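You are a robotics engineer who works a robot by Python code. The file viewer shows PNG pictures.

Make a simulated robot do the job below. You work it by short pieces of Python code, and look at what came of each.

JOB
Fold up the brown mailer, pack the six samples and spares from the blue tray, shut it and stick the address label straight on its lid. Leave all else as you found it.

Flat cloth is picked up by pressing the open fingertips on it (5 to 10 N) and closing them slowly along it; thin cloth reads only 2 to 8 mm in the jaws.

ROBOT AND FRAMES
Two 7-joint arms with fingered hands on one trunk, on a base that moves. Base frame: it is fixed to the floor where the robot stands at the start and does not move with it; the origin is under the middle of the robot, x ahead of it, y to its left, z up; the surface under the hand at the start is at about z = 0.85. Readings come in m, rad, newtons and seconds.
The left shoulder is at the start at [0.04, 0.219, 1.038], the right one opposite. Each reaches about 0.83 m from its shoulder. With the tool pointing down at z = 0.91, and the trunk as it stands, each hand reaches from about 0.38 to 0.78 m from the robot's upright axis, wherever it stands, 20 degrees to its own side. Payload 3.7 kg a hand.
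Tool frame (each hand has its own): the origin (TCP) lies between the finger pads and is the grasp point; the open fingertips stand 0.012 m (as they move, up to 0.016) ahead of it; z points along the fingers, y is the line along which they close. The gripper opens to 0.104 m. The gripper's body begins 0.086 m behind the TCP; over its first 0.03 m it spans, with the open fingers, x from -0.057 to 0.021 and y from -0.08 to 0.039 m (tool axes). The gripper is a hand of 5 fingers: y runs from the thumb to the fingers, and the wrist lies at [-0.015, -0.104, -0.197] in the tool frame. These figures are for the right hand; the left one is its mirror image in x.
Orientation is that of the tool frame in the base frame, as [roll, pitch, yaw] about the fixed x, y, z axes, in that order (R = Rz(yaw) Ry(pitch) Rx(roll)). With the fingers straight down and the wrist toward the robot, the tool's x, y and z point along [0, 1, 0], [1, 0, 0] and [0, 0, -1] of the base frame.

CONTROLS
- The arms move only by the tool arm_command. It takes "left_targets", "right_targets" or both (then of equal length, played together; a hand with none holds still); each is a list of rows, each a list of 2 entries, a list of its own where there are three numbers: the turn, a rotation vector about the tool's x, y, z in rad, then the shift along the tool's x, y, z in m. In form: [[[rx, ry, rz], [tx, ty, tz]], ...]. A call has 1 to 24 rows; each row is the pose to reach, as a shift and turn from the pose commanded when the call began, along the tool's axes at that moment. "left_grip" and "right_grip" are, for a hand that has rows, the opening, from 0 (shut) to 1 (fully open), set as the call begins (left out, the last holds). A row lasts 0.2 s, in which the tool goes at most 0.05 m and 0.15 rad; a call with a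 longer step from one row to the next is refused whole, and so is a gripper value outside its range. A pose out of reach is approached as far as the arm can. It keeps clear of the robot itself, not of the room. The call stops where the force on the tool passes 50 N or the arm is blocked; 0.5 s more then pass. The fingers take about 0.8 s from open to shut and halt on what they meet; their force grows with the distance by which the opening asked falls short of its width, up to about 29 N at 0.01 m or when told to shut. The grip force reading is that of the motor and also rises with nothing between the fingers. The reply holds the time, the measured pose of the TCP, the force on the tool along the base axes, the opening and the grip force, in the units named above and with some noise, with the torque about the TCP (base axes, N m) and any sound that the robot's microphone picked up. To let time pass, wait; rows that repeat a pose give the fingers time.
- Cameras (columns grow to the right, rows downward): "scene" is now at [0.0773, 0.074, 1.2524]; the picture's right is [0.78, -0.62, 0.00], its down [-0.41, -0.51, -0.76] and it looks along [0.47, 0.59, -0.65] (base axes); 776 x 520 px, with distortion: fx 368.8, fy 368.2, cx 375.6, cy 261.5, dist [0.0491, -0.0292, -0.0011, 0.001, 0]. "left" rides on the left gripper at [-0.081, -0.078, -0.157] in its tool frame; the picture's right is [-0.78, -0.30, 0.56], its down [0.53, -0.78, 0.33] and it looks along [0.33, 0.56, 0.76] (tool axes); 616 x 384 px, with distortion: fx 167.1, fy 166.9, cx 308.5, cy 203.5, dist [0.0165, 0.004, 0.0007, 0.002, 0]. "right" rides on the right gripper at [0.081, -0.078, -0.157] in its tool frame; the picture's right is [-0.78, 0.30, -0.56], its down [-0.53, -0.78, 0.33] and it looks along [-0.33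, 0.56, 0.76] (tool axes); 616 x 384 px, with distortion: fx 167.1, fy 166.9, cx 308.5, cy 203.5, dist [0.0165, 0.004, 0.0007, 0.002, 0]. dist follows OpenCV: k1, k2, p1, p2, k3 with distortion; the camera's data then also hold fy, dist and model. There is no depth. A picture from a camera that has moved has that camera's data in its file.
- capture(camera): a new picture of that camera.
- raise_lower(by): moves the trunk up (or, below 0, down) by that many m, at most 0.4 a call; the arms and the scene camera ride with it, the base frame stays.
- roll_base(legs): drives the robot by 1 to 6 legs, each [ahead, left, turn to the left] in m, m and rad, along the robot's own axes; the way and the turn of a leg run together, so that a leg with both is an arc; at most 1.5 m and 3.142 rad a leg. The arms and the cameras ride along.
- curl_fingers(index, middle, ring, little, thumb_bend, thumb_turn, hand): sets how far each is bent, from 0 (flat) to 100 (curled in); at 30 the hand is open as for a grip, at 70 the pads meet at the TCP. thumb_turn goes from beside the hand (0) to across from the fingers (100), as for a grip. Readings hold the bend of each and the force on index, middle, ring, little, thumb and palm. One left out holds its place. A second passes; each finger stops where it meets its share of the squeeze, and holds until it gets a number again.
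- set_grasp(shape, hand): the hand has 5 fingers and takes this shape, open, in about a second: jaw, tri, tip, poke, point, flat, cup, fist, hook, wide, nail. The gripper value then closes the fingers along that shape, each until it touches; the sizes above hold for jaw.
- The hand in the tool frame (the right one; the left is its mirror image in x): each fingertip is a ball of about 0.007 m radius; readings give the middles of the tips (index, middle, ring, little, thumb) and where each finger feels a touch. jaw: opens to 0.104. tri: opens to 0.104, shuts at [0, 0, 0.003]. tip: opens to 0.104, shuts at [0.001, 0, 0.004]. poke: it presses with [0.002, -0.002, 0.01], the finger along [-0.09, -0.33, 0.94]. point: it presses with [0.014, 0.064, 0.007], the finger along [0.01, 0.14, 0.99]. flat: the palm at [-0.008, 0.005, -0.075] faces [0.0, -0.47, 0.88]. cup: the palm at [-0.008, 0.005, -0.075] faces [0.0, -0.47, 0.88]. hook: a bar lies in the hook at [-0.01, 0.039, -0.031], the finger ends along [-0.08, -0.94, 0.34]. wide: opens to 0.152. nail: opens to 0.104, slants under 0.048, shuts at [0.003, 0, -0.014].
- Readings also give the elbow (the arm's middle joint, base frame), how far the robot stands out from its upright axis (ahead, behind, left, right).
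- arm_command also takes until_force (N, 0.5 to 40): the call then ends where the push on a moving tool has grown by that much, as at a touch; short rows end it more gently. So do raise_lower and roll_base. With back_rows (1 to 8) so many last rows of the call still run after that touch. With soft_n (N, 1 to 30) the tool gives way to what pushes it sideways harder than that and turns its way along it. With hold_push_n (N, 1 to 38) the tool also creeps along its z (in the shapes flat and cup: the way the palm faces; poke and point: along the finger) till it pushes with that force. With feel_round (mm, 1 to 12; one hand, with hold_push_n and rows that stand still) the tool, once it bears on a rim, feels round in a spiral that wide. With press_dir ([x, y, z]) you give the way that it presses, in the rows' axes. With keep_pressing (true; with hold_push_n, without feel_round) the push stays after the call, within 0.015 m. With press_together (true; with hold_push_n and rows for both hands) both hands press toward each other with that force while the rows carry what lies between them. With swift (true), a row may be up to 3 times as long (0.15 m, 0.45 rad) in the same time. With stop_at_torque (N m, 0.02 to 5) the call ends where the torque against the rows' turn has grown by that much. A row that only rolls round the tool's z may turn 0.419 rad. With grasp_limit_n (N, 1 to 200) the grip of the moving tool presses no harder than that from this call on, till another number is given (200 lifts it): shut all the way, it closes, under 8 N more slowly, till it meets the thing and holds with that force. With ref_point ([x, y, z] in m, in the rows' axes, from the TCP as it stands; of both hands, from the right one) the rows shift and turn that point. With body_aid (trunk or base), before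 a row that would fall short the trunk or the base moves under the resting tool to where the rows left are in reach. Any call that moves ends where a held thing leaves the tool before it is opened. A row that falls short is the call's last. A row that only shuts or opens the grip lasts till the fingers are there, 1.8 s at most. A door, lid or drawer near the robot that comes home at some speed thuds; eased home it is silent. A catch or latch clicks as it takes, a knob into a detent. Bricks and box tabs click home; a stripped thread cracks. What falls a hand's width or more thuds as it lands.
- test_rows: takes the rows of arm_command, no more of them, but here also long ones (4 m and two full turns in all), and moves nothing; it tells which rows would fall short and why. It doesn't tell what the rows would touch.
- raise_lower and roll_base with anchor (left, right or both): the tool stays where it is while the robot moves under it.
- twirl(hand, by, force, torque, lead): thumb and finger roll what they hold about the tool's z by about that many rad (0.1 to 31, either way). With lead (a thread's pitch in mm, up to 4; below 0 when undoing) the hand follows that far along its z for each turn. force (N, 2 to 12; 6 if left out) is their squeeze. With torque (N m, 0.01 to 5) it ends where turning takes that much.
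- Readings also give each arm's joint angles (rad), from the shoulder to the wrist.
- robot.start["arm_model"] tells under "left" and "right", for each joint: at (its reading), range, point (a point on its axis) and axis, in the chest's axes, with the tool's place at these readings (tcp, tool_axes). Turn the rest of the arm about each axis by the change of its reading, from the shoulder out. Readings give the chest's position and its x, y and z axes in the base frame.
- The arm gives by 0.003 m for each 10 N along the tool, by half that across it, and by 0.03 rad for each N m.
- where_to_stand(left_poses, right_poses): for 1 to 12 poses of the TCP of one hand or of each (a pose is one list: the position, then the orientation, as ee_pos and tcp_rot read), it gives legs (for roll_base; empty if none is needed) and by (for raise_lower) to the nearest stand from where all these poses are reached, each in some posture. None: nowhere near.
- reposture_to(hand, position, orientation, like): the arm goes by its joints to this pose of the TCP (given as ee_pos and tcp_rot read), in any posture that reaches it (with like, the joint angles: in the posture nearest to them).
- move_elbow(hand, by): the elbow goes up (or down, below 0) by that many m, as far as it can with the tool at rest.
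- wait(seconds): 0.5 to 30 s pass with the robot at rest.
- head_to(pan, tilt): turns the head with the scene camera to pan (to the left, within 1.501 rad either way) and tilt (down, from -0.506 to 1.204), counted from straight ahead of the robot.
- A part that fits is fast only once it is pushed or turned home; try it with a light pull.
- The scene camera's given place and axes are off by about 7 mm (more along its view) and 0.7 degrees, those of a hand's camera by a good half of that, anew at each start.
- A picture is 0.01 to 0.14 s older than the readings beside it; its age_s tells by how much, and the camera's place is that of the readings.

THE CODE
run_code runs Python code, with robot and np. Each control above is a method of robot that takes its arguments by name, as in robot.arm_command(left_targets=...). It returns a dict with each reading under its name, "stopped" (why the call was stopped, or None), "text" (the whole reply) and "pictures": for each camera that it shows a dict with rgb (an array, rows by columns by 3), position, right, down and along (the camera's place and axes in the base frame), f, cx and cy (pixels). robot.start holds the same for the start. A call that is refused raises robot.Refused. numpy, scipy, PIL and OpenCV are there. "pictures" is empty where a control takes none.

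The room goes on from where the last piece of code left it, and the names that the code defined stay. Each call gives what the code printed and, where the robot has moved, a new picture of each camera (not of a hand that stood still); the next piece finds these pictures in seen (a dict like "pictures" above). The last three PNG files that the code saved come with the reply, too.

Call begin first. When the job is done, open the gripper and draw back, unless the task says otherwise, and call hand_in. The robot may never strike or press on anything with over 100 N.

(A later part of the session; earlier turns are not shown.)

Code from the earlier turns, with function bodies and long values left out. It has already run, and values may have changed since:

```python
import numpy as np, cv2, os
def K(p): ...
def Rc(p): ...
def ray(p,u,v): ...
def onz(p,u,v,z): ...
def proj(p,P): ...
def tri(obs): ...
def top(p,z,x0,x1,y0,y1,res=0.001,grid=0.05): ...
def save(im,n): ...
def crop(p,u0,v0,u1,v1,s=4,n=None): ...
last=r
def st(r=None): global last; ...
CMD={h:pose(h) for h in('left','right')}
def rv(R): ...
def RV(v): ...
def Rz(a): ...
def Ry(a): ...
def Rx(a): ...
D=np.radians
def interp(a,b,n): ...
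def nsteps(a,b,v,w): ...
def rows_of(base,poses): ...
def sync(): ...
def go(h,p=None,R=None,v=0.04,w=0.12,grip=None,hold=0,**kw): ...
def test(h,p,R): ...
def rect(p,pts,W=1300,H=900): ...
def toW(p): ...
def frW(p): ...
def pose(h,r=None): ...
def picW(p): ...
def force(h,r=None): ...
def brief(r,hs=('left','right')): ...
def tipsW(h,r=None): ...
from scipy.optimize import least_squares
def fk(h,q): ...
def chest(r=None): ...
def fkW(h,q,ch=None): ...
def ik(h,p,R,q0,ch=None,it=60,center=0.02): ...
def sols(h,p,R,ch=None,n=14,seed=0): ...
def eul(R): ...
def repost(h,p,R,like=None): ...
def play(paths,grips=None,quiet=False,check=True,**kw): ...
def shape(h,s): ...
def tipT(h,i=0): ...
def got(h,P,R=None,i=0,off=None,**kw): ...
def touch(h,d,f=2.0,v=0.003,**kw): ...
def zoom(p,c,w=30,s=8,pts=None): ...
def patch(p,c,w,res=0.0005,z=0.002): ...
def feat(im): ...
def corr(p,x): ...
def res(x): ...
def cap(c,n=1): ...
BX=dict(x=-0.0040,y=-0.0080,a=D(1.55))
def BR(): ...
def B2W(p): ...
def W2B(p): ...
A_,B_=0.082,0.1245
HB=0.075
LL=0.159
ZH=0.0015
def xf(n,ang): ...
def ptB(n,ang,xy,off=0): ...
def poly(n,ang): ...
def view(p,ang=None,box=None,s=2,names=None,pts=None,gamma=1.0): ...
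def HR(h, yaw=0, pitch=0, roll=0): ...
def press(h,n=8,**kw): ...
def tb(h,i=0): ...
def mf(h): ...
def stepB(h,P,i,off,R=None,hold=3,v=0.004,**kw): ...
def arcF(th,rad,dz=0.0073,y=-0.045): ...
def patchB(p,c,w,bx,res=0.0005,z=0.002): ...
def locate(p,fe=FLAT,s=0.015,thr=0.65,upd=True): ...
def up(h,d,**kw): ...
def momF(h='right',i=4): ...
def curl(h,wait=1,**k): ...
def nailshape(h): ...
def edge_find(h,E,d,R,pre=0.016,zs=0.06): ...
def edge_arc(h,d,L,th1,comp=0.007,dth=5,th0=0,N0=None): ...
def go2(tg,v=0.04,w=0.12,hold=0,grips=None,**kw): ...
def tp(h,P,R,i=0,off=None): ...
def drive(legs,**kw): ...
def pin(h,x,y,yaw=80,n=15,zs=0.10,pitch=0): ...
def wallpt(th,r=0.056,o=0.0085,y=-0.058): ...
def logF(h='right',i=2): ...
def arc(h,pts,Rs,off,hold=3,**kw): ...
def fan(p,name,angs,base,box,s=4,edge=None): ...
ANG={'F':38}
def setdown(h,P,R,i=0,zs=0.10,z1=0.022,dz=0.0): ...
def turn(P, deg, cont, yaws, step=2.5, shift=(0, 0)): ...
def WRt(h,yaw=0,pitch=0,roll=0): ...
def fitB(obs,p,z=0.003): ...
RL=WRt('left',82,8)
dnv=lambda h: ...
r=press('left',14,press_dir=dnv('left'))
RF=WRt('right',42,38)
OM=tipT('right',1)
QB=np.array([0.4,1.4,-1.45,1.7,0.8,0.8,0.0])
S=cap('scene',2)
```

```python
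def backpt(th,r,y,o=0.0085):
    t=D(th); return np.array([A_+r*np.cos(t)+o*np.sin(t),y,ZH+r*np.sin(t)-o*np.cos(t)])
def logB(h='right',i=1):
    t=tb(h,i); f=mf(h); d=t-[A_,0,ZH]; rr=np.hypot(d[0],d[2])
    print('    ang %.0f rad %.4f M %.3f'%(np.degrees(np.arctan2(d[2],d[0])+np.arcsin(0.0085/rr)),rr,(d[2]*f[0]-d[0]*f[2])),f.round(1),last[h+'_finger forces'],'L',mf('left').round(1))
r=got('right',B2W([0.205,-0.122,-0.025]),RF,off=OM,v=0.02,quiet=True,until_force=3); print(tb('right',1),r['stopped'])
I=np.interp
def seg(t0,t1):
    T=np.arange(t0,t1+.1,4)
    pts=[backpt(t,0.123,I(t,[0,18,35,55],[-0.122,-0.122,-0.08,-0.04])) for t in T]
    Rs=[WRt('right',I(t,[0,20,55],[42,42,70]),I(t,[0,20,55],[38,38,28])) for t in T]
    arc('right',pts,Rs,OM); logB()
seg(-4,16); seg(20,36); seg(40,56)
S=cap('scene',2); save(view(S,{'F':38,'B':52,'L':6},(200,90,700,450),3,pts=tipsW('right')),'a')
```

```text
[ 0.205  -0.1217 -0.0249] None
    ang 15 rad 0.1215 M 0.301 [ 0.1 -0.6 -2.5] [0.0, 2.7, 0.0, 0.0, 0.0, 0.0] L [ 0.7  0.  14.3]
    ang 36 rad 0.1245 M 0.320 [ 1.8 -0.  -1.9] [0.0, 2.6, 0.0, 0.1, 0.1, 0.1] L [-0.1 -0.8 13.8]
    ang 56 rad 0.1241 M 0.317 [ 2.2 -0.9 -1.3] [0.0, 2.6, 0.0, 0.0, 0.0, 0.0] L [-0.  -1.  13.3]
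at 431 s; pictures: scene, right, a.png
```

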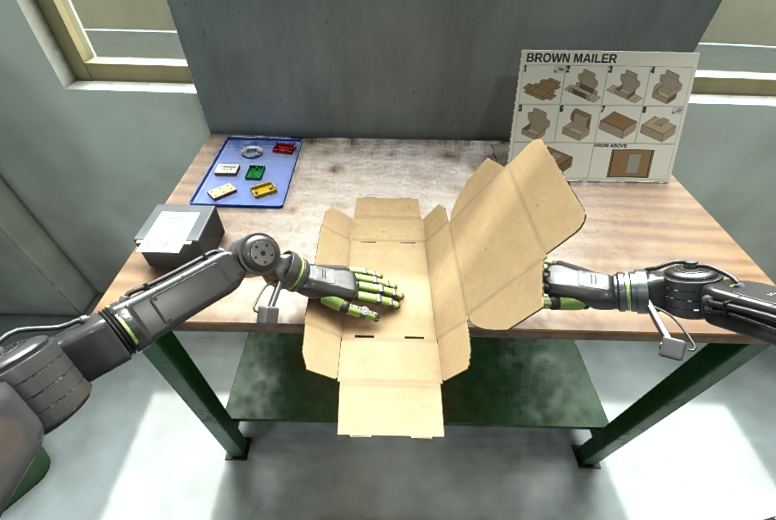

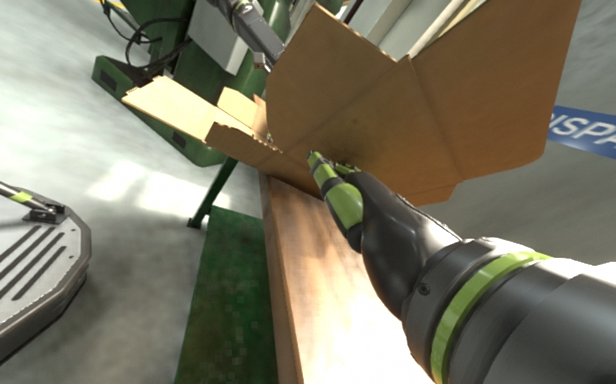

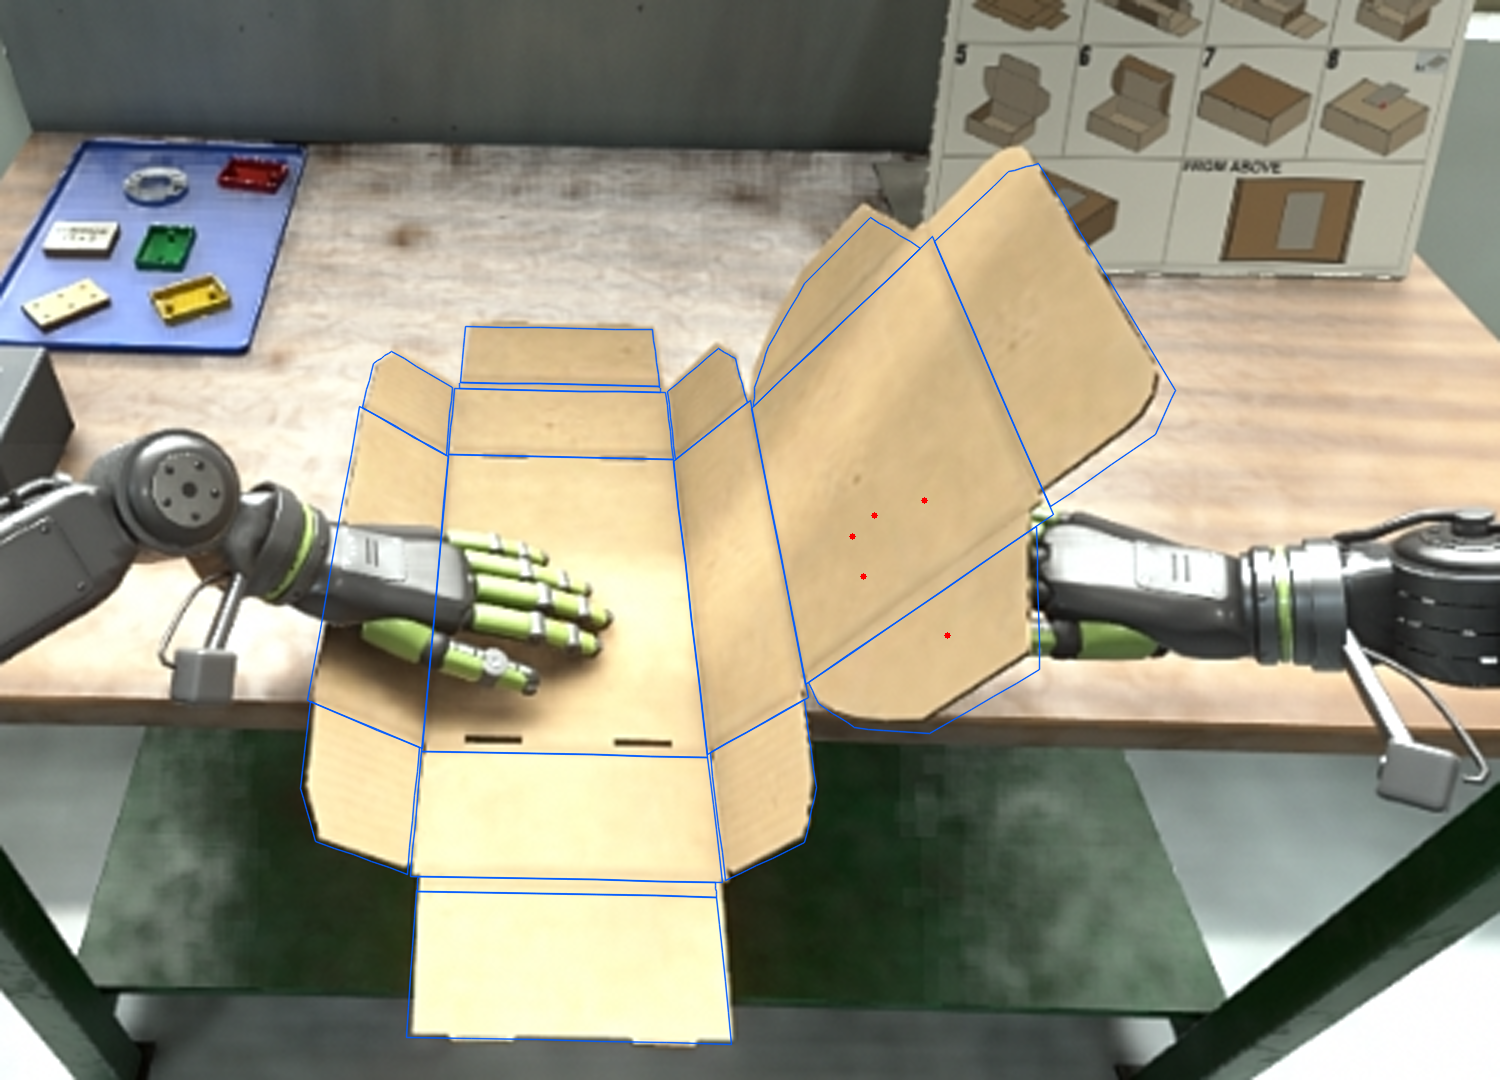

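```python
def seg2(t0,t1):
    T=np.arange(t0,t1+.1,4)
    pts=[backpt(t,I(t,[56,80],[0.123,0.084]),I(t,[56,80],[-0.04,-0.025])) for t in T]
    Rs=[WRt('right',I(t,[56,80],[70,78]),I(t,[56,100],[28,22])) for t in T]
    arc('right',pts,Rs,OM); logB()
seg2(60,88); seg2(92,104); seg2(106,118)
S=cap('scene',2); save(view(S,{'F':38,'B':117,'L':4},(200,60,600,450),3,pts=tipsW('right')),'a')
def back_off(t0,t1,r=0.084,y=-0.025):
    arc('right',[backpt(t,r,y) for t in np.arange(t0,t1,-6)],CMD['right'][1],OM)
back_off(114,70); st(robot.wait(seconds=1.5))
S=cap('scene',2); save(view(S,{'F':38,'B':90,'L':0},(200,60,600,450),3,pts=tipsW('right')),'b')
```

```text
ang 87 rad 0.0854 M 0.235 [ 2.8 -0.1  0.3] [0.0, 2.5, 0.0, 0.0, 0.0, 0.1] L [-0.4 -1.  13.9]
    ang 104 rad 0.0859 M 0.206 [ 2.5 -0.  -0.3] [0.1, 1.7, 0.0, 0.0, 0.0, 0.0] L [-0.3 -1.2 14. ]
    ang 117 rad 0.0846 M 0.187 [ 2.3 -0.5  0.2] [0.0, 1.9, 0.0, 0.0, 0.0, 0.1] L [ 1.  -0.8 13.7]
at 441 s; pictures: scene, right, a.png, b.png
```

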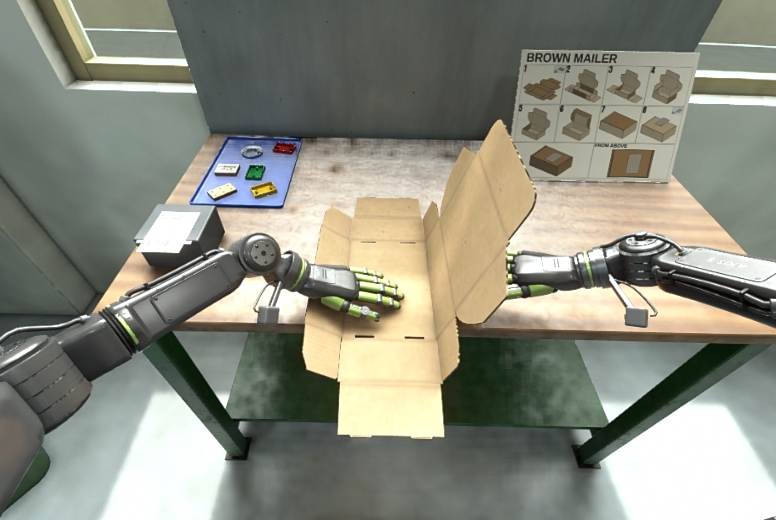

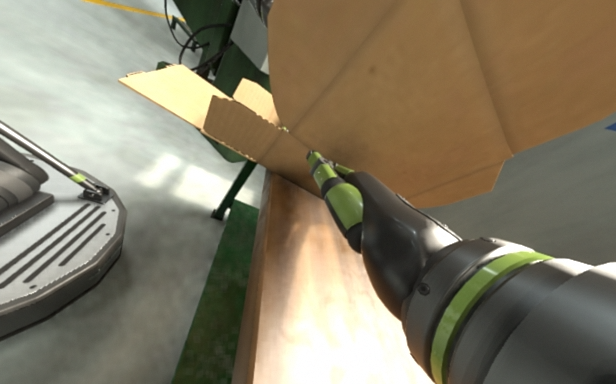

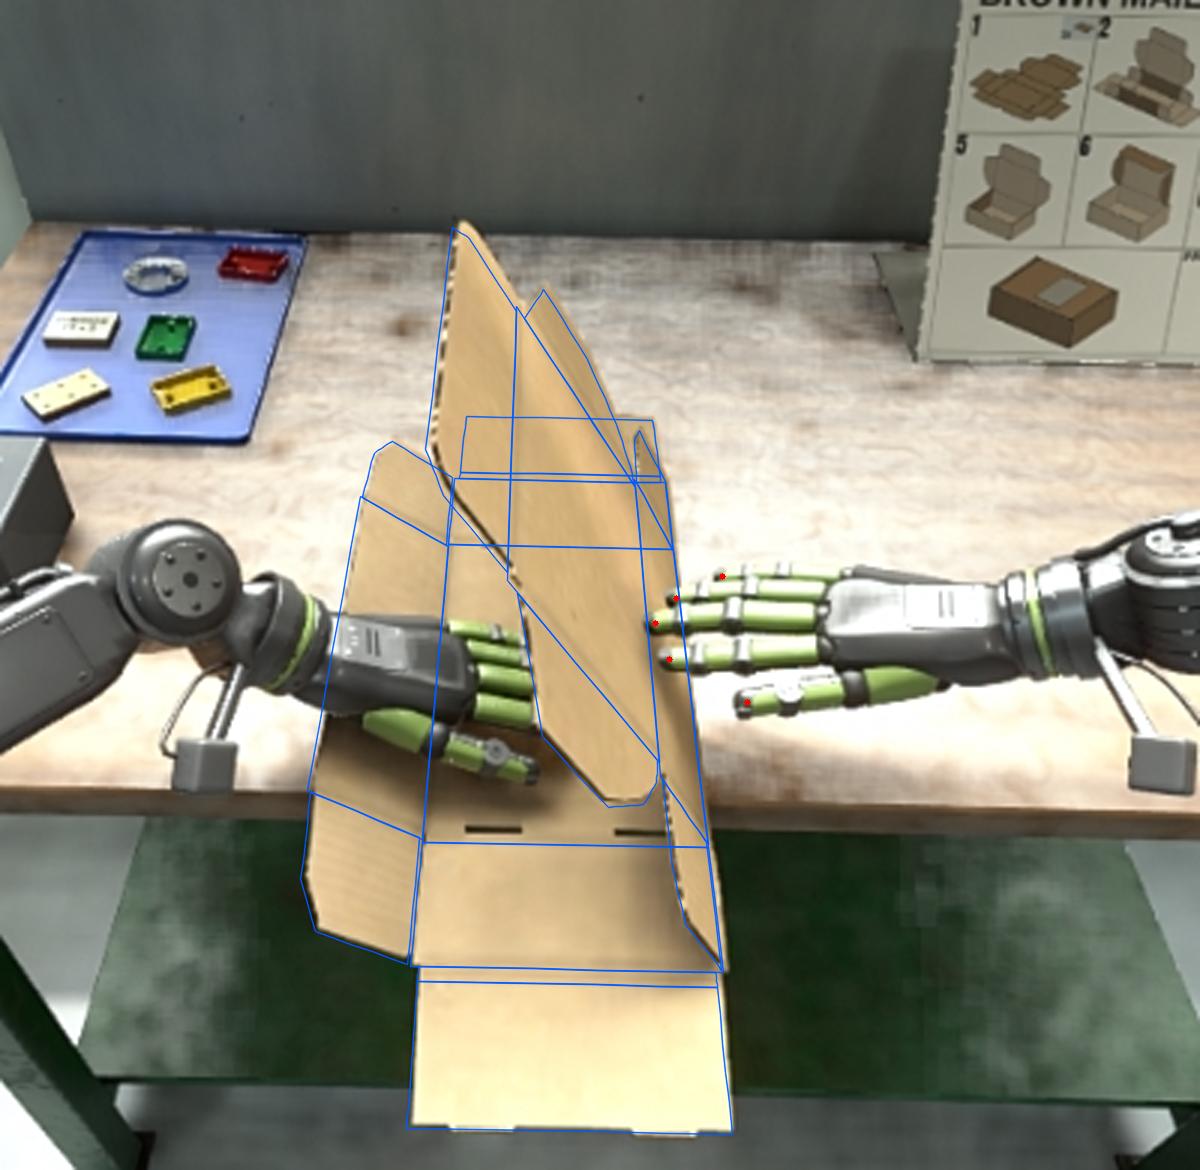

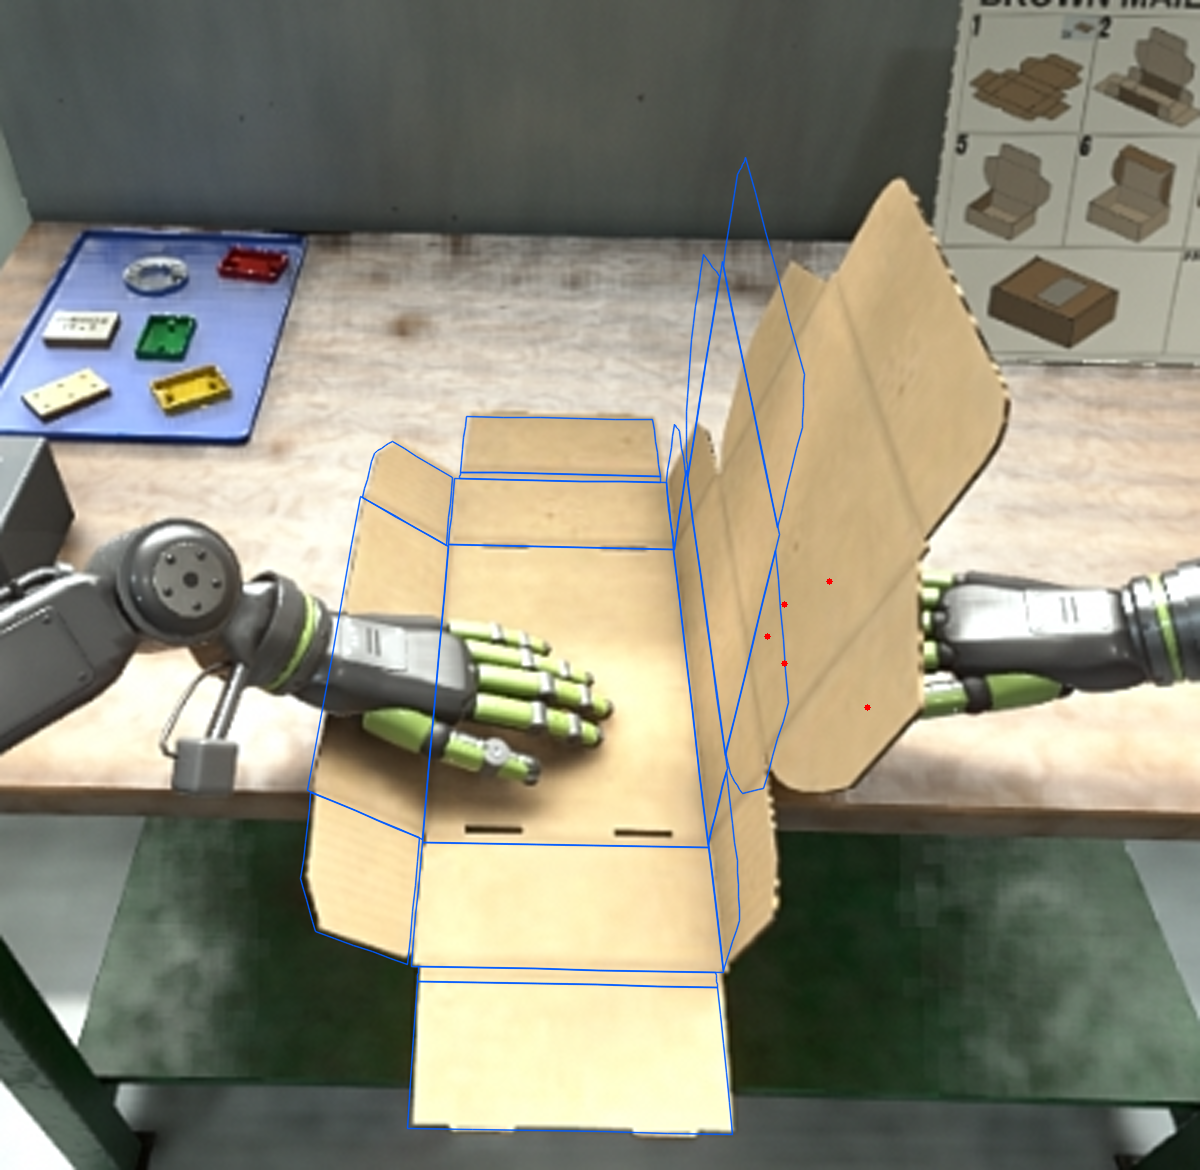

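```python
print(last['right_finger forces'])
got('right',B2W([0.20,-0.025,0.06]),off=OM,v=0.006,quiet=True); st(robot.wait(seconds=2)); print(last['right_finger forces'])
def fitang(p,base,names,obs,free_pose=False):
    # obs: (panel, xy, pixel[, picture])
    def f(x):
        an=dict(base); an.update(zip(names,x)); 
        return np.concatenate([proj(o[3] if len(o)>3 else p,B2W(ptB(o[0],an,o[1])))[0]-o[2] for o in obs])
    so=least_squares(f,[base.get(n,0) for n in names]); print(dict(zip(names,so.x.round(1))),so.fun.round(1)); return dict(zip(names,so.x))
S=cap('scene',2); save(view(S,{'F':38,'B':62,'L':-3},(200,60,600,450),3,pts=tipsW('right')),'b')
```

```text
[0.0, 0.1, 0.0, 0.0, 0.0, 0.0]
[0.0, 0.0, 0.1, 0.0, 0.0, 0.0]
at 447 s; pictures: scene, right, b.png
```

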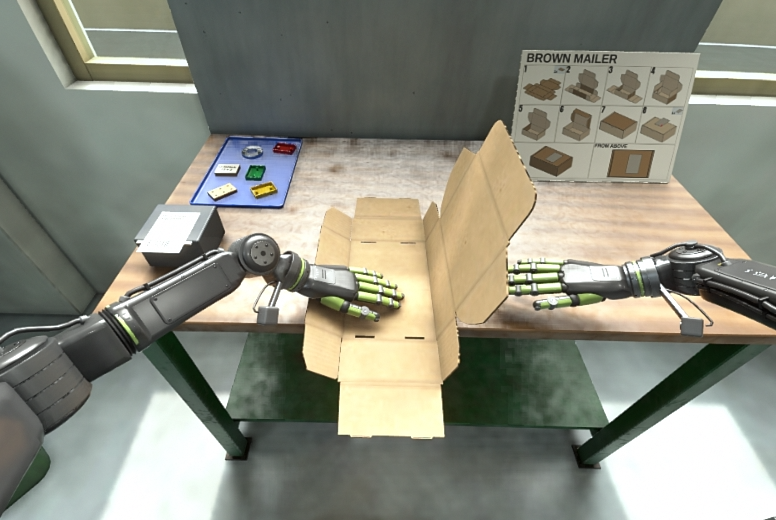

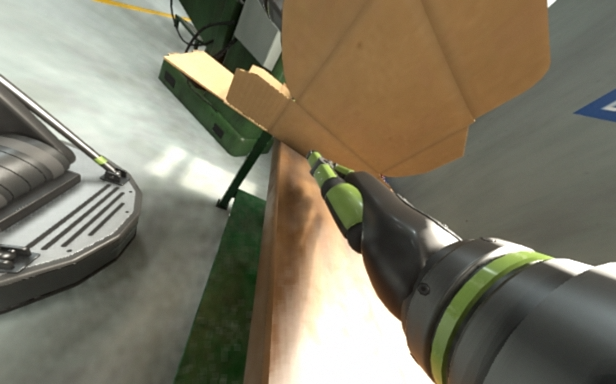

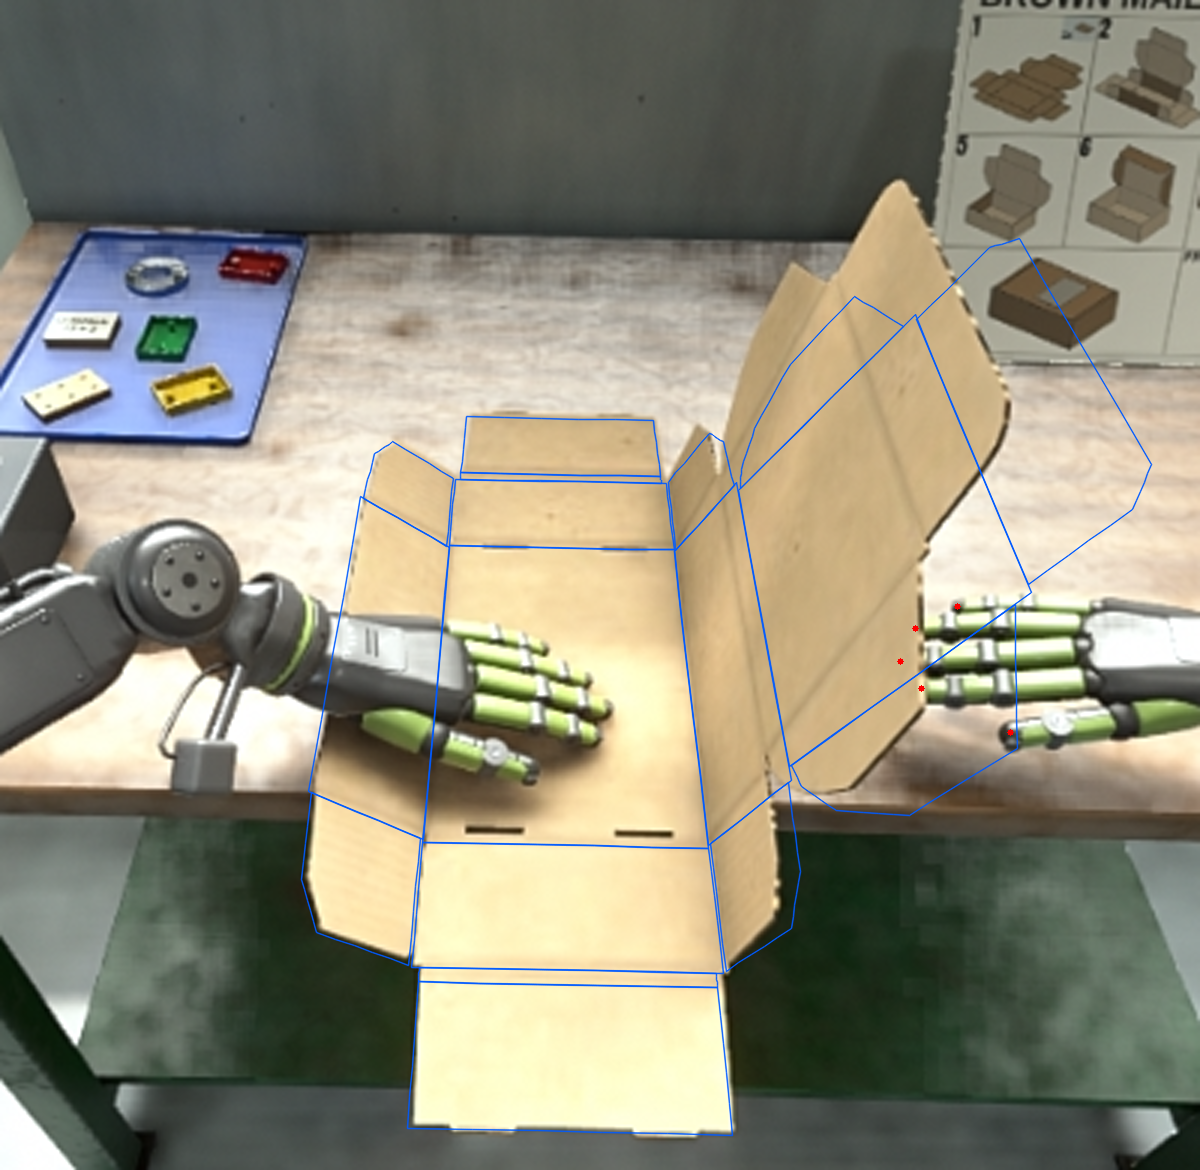

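```python
arc('right',[backpt(70,0.084,-0.025)],CMD['right'][1],OM,hold=0)
T=np.arange(74,135.1,4.066)
arc('right',[backpt(t,I(t,[100,135],[0.084,0.078]),-0.025) for t in T],[WRt('right',78,I(t,[90,135],[22,12])) for t in T],OM); logB()
st(robot.wait(seconds=4)); logB()
S=cap('scene',2); save(view(S,{'F':38,'B':135,'L':6},(200,60,600,450),3,pts=tipsW('right')),'a')
back_off(130,72,r=0.08); st(robot.wait(seconds=1.5))
S=cap('scene',2); save(view(S,{'F':38,'B':90,'L':0},(200,60,600,450),3,pts=tipsW('right')),'b')
```

```text
ang 133 rad 0.0813 M 0.247 [ 1.4 -0.4  3.1] [0.1, 3.1, 0.0, 0.0, 0.0, 0.0] L [ 0.7 -0.5 13.2]
    ang 134 rad 0.0802 M 0.204 [1.1 0.4 2.7] [0.0, 2.1, 0.0, 0.0, 0.0, 0.0] L [ 0.2 -0.5 13.4]
at 460 s; pictures: scene, right, a.png, b.png
```

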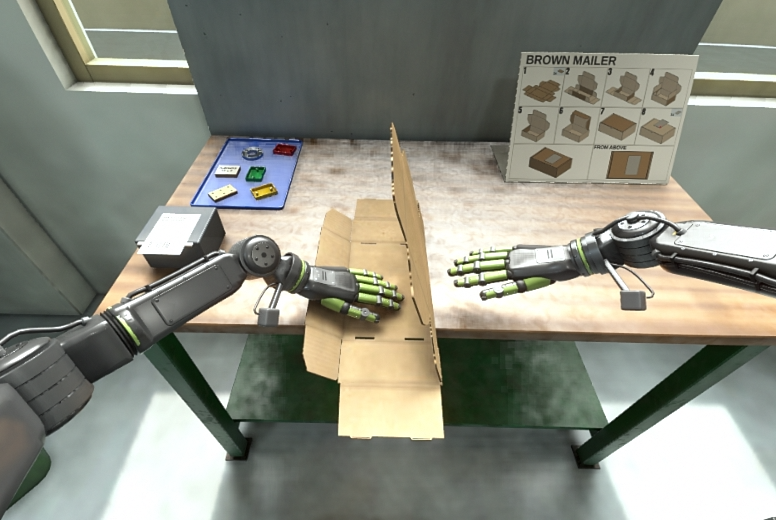

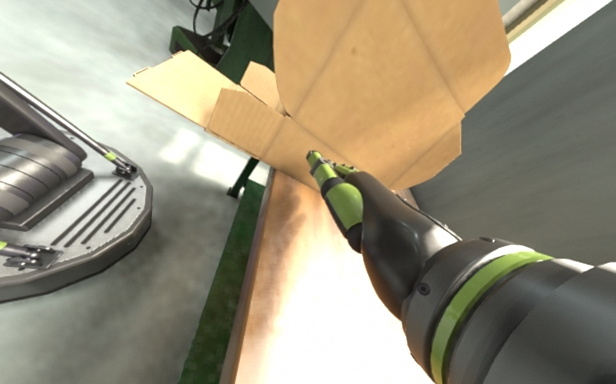

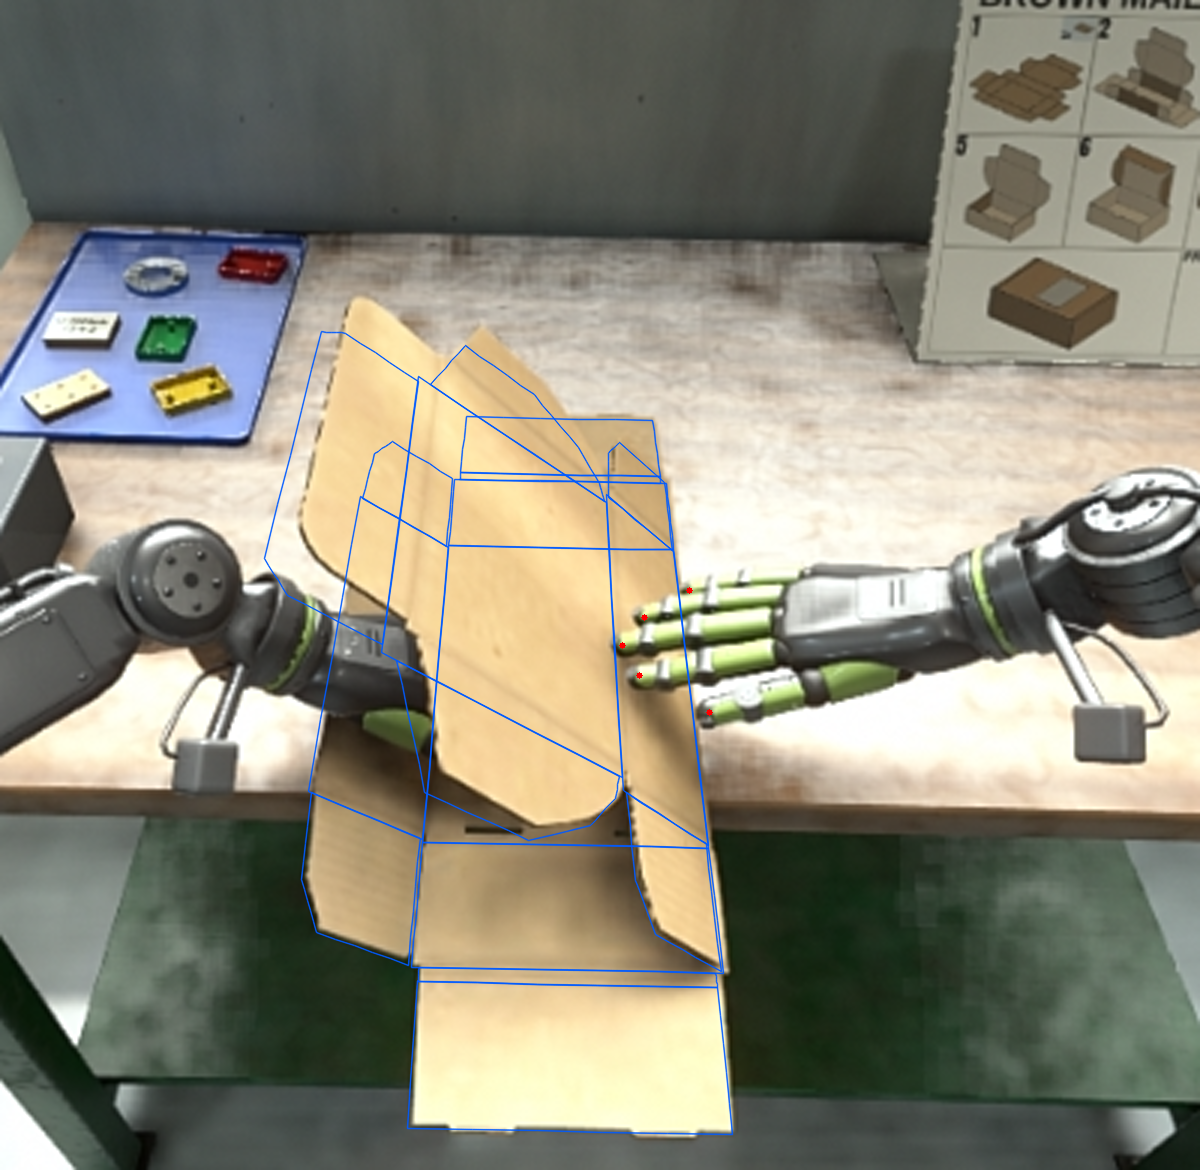

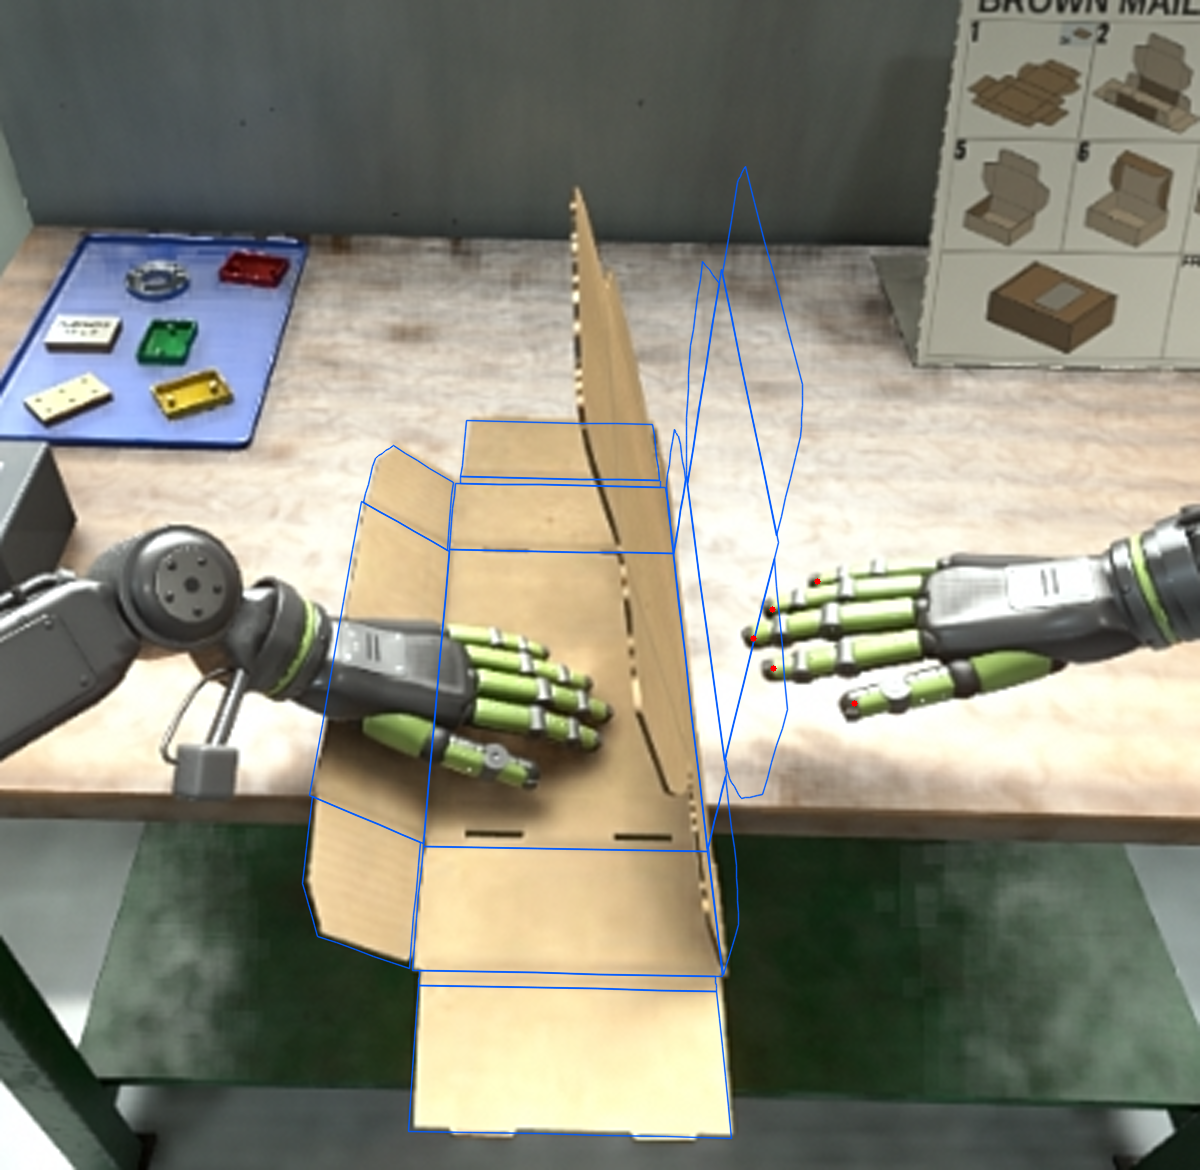

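```python
S6=cap('scene',2)
st(robot.wait(seconds=15))
S=cap('scene',2)
save(np.hstack([view(p,{'F':38,'B':104,'L':1},(280,100,500,450),3) for p in (S6,S)]),'b')
```

```text
at 475 s; pictures: scene, left, b.png
```

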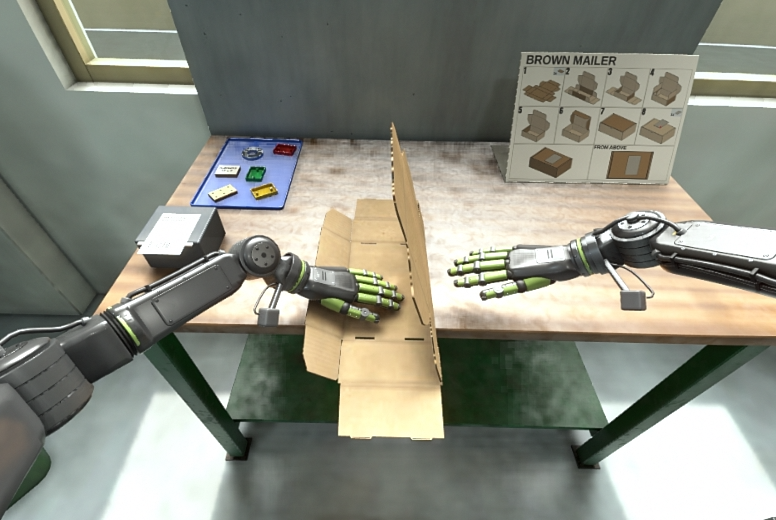

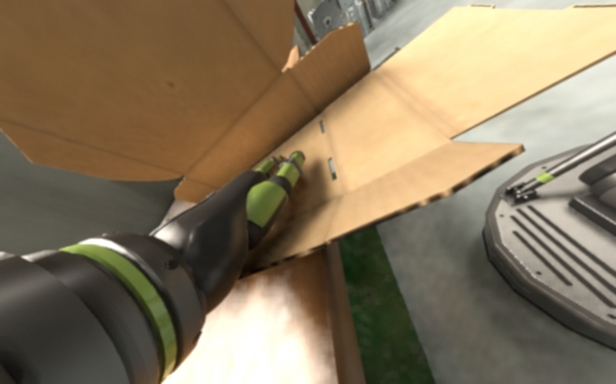

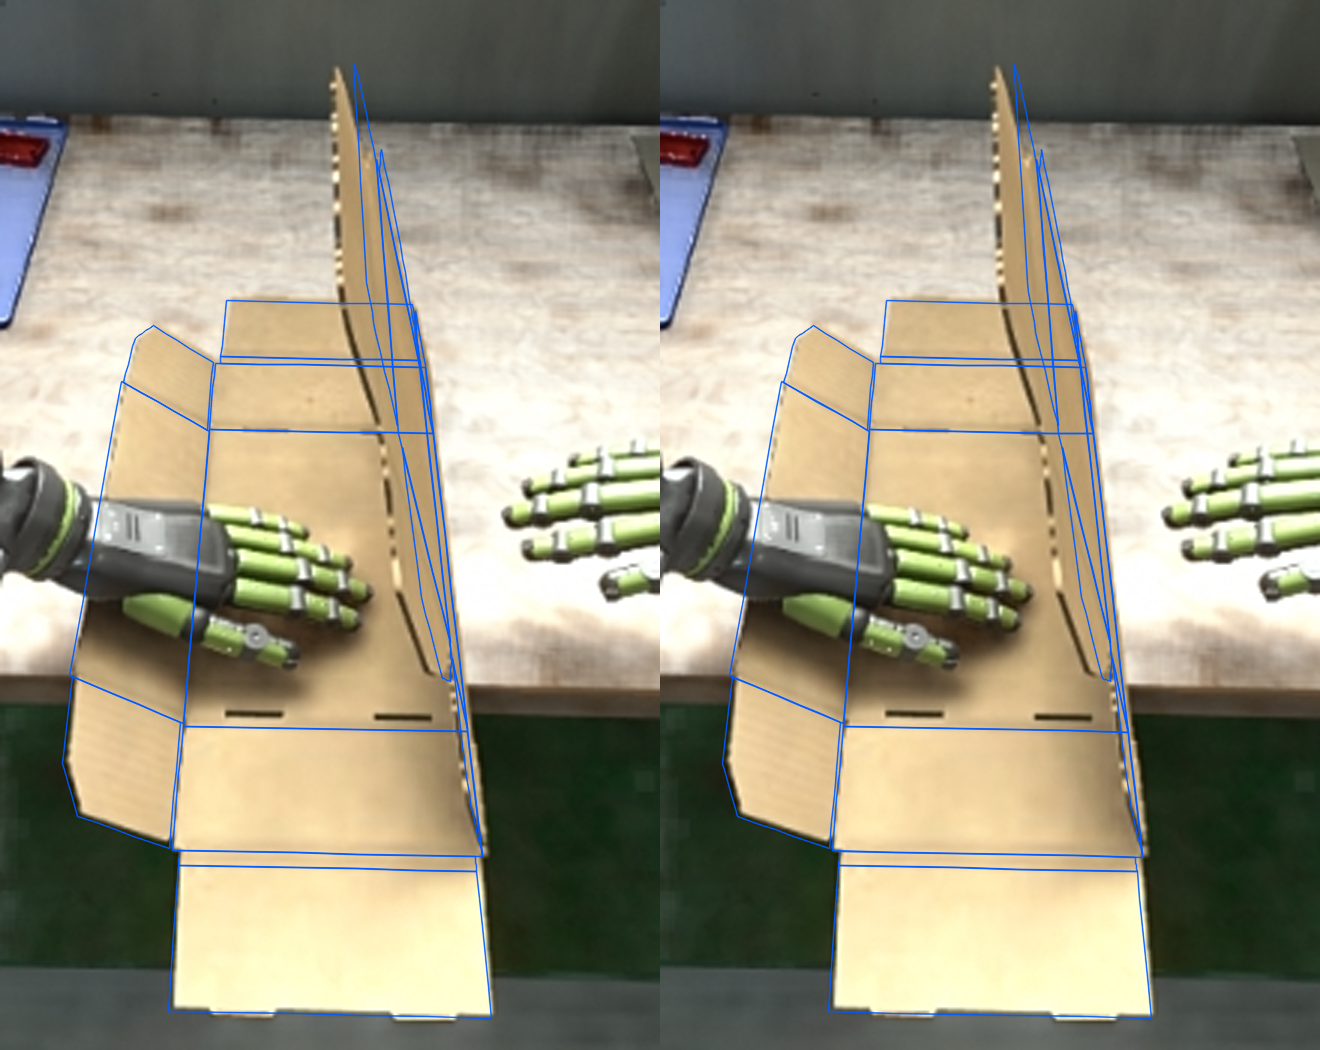

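```python
ANG={'F':38,'B':107,'L':1}
go('right',CMD['right'][0]+[0,-0.12,0.12],quiet=True)
shape('right','jaw')
RJ=WRt('right',80,20)
print(last['right_joint angles'])
for P in ([0.2,-0.03,0.36],[-0.04,-0.03,0.33],[0.25,-0.03,0.21]):
    print(P,ik('right',*tp('right',P,RJ,i=1),last['right_joint angles']),test('right',*tp('right',P,RJ,i=1)).split('\n')[0])
```

```text
[1.88, 1.031, -2.183, 1.126, -0.387, 1.253, 1.531]
[0.2, -0.03, 0.36] (array([ 1.8677,  0.9749, -1.5609,  1.1083, -0.6089,  1.4883,  1.9938]), np.float64(3.5969704582385393e-17), np.float64(0.5188252373591016)) every row is in reach
[-0.04, -0.03, 0.33] (array([ 1.9354,  0.6756, -1.7633,  1.4701, -0.6057,  0.874 ,  2.2809]), np.float64(4.553791187251992e-16), np.float64(0.7210482089766534)) every row is in reach
[0.25, -0.03, 0.21] (array([ 1.5217,  1.0601, -1.5028,  1.0757, -0.6218,  1.4201,  1.6818]), np.float64(2.9482506012085187e-16), np.float64(0.5870272949575512)) every row is in reach
at 478 s; pictures: scene, right, left
```

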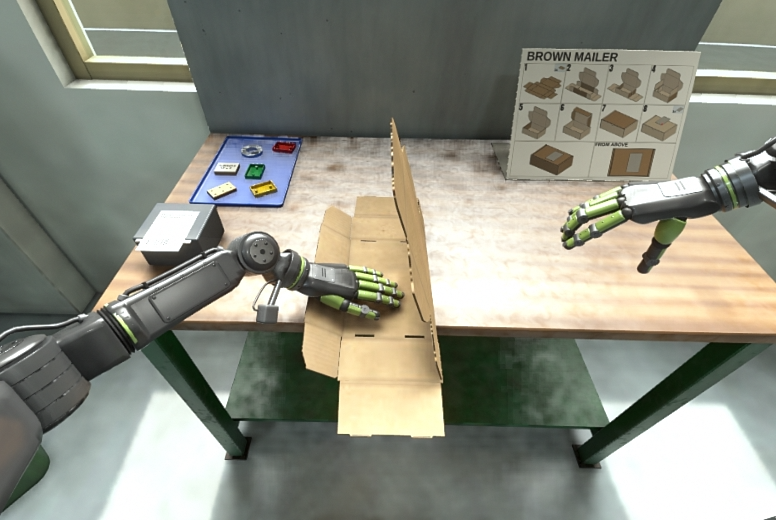

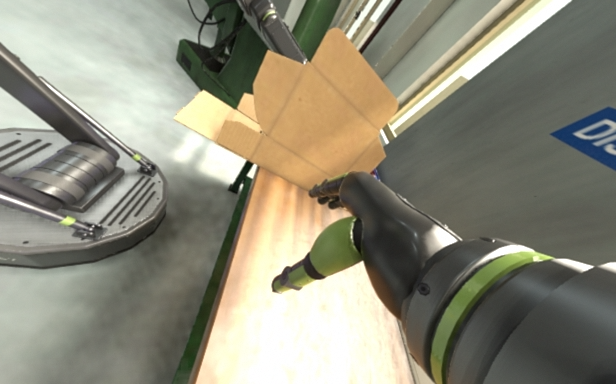

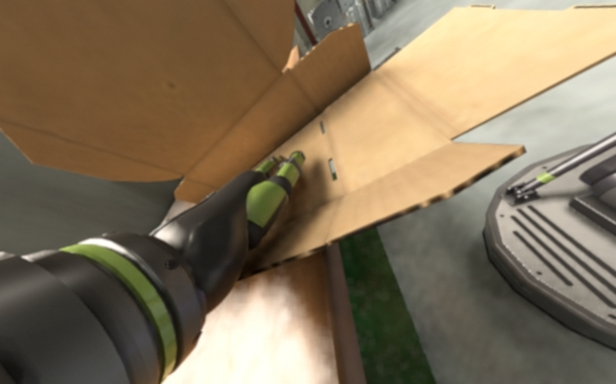

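```python
RJ=WRt('right',82,0)
go('right',grip=0.75,hold=2,quiet=True); OM=tipT('right',1); print(OM)
got('right',B2W([0.20,-0.02,0.335]),RJ,off=OM,quiet=True)
got('right',B2W([-0.04,-0.02,0.335]),RJ,off=OM,quiet=True)
got('right',B2W([-0.035,-0.02,0.262]),RJ,off=OM,v=0.015,quiet=True)
def tuckpt(b,l,t,s=0.045,o=0.009,y=-0.02): return ptB('T',{'B':b,'L':l,'T':t},(A_+HB+LL+s,y),o)
pts=[tuckpt(b,I(b,[65,107],[-12,1]),I(b,[65,107],[-3,0])) for b in np.arange(107,67,-3)]
arc('right',pts,RJ,OM); print(mf('right'),last['right_finger forces'])
st(robot.wait(seconds=3)); print(mf('right'))
S=cap('scene',2); save(view(S,{'F':38,'B':68,'L':-11,'T':-3},(280,60,660,450),3),'a')
arc('right',pts[::-1][:12],RJ,OM); st(robot.wait(seconds=1.5))
S=cap('scene',2); save(view(S,{'F':38,'B':90,'L':0},(280,60,660,450),3),'b')
```

```text
[-0.0111  0.0458  0.0036]
[-0.0227 -0.0555  0.    ] [0.1, 0.1, 0.1, 0.0, 0.0, 0.0]
[-0.1132  0.0139 -0.11  ]
at 497 s; pictures: scene, right, a.png, b.png
```

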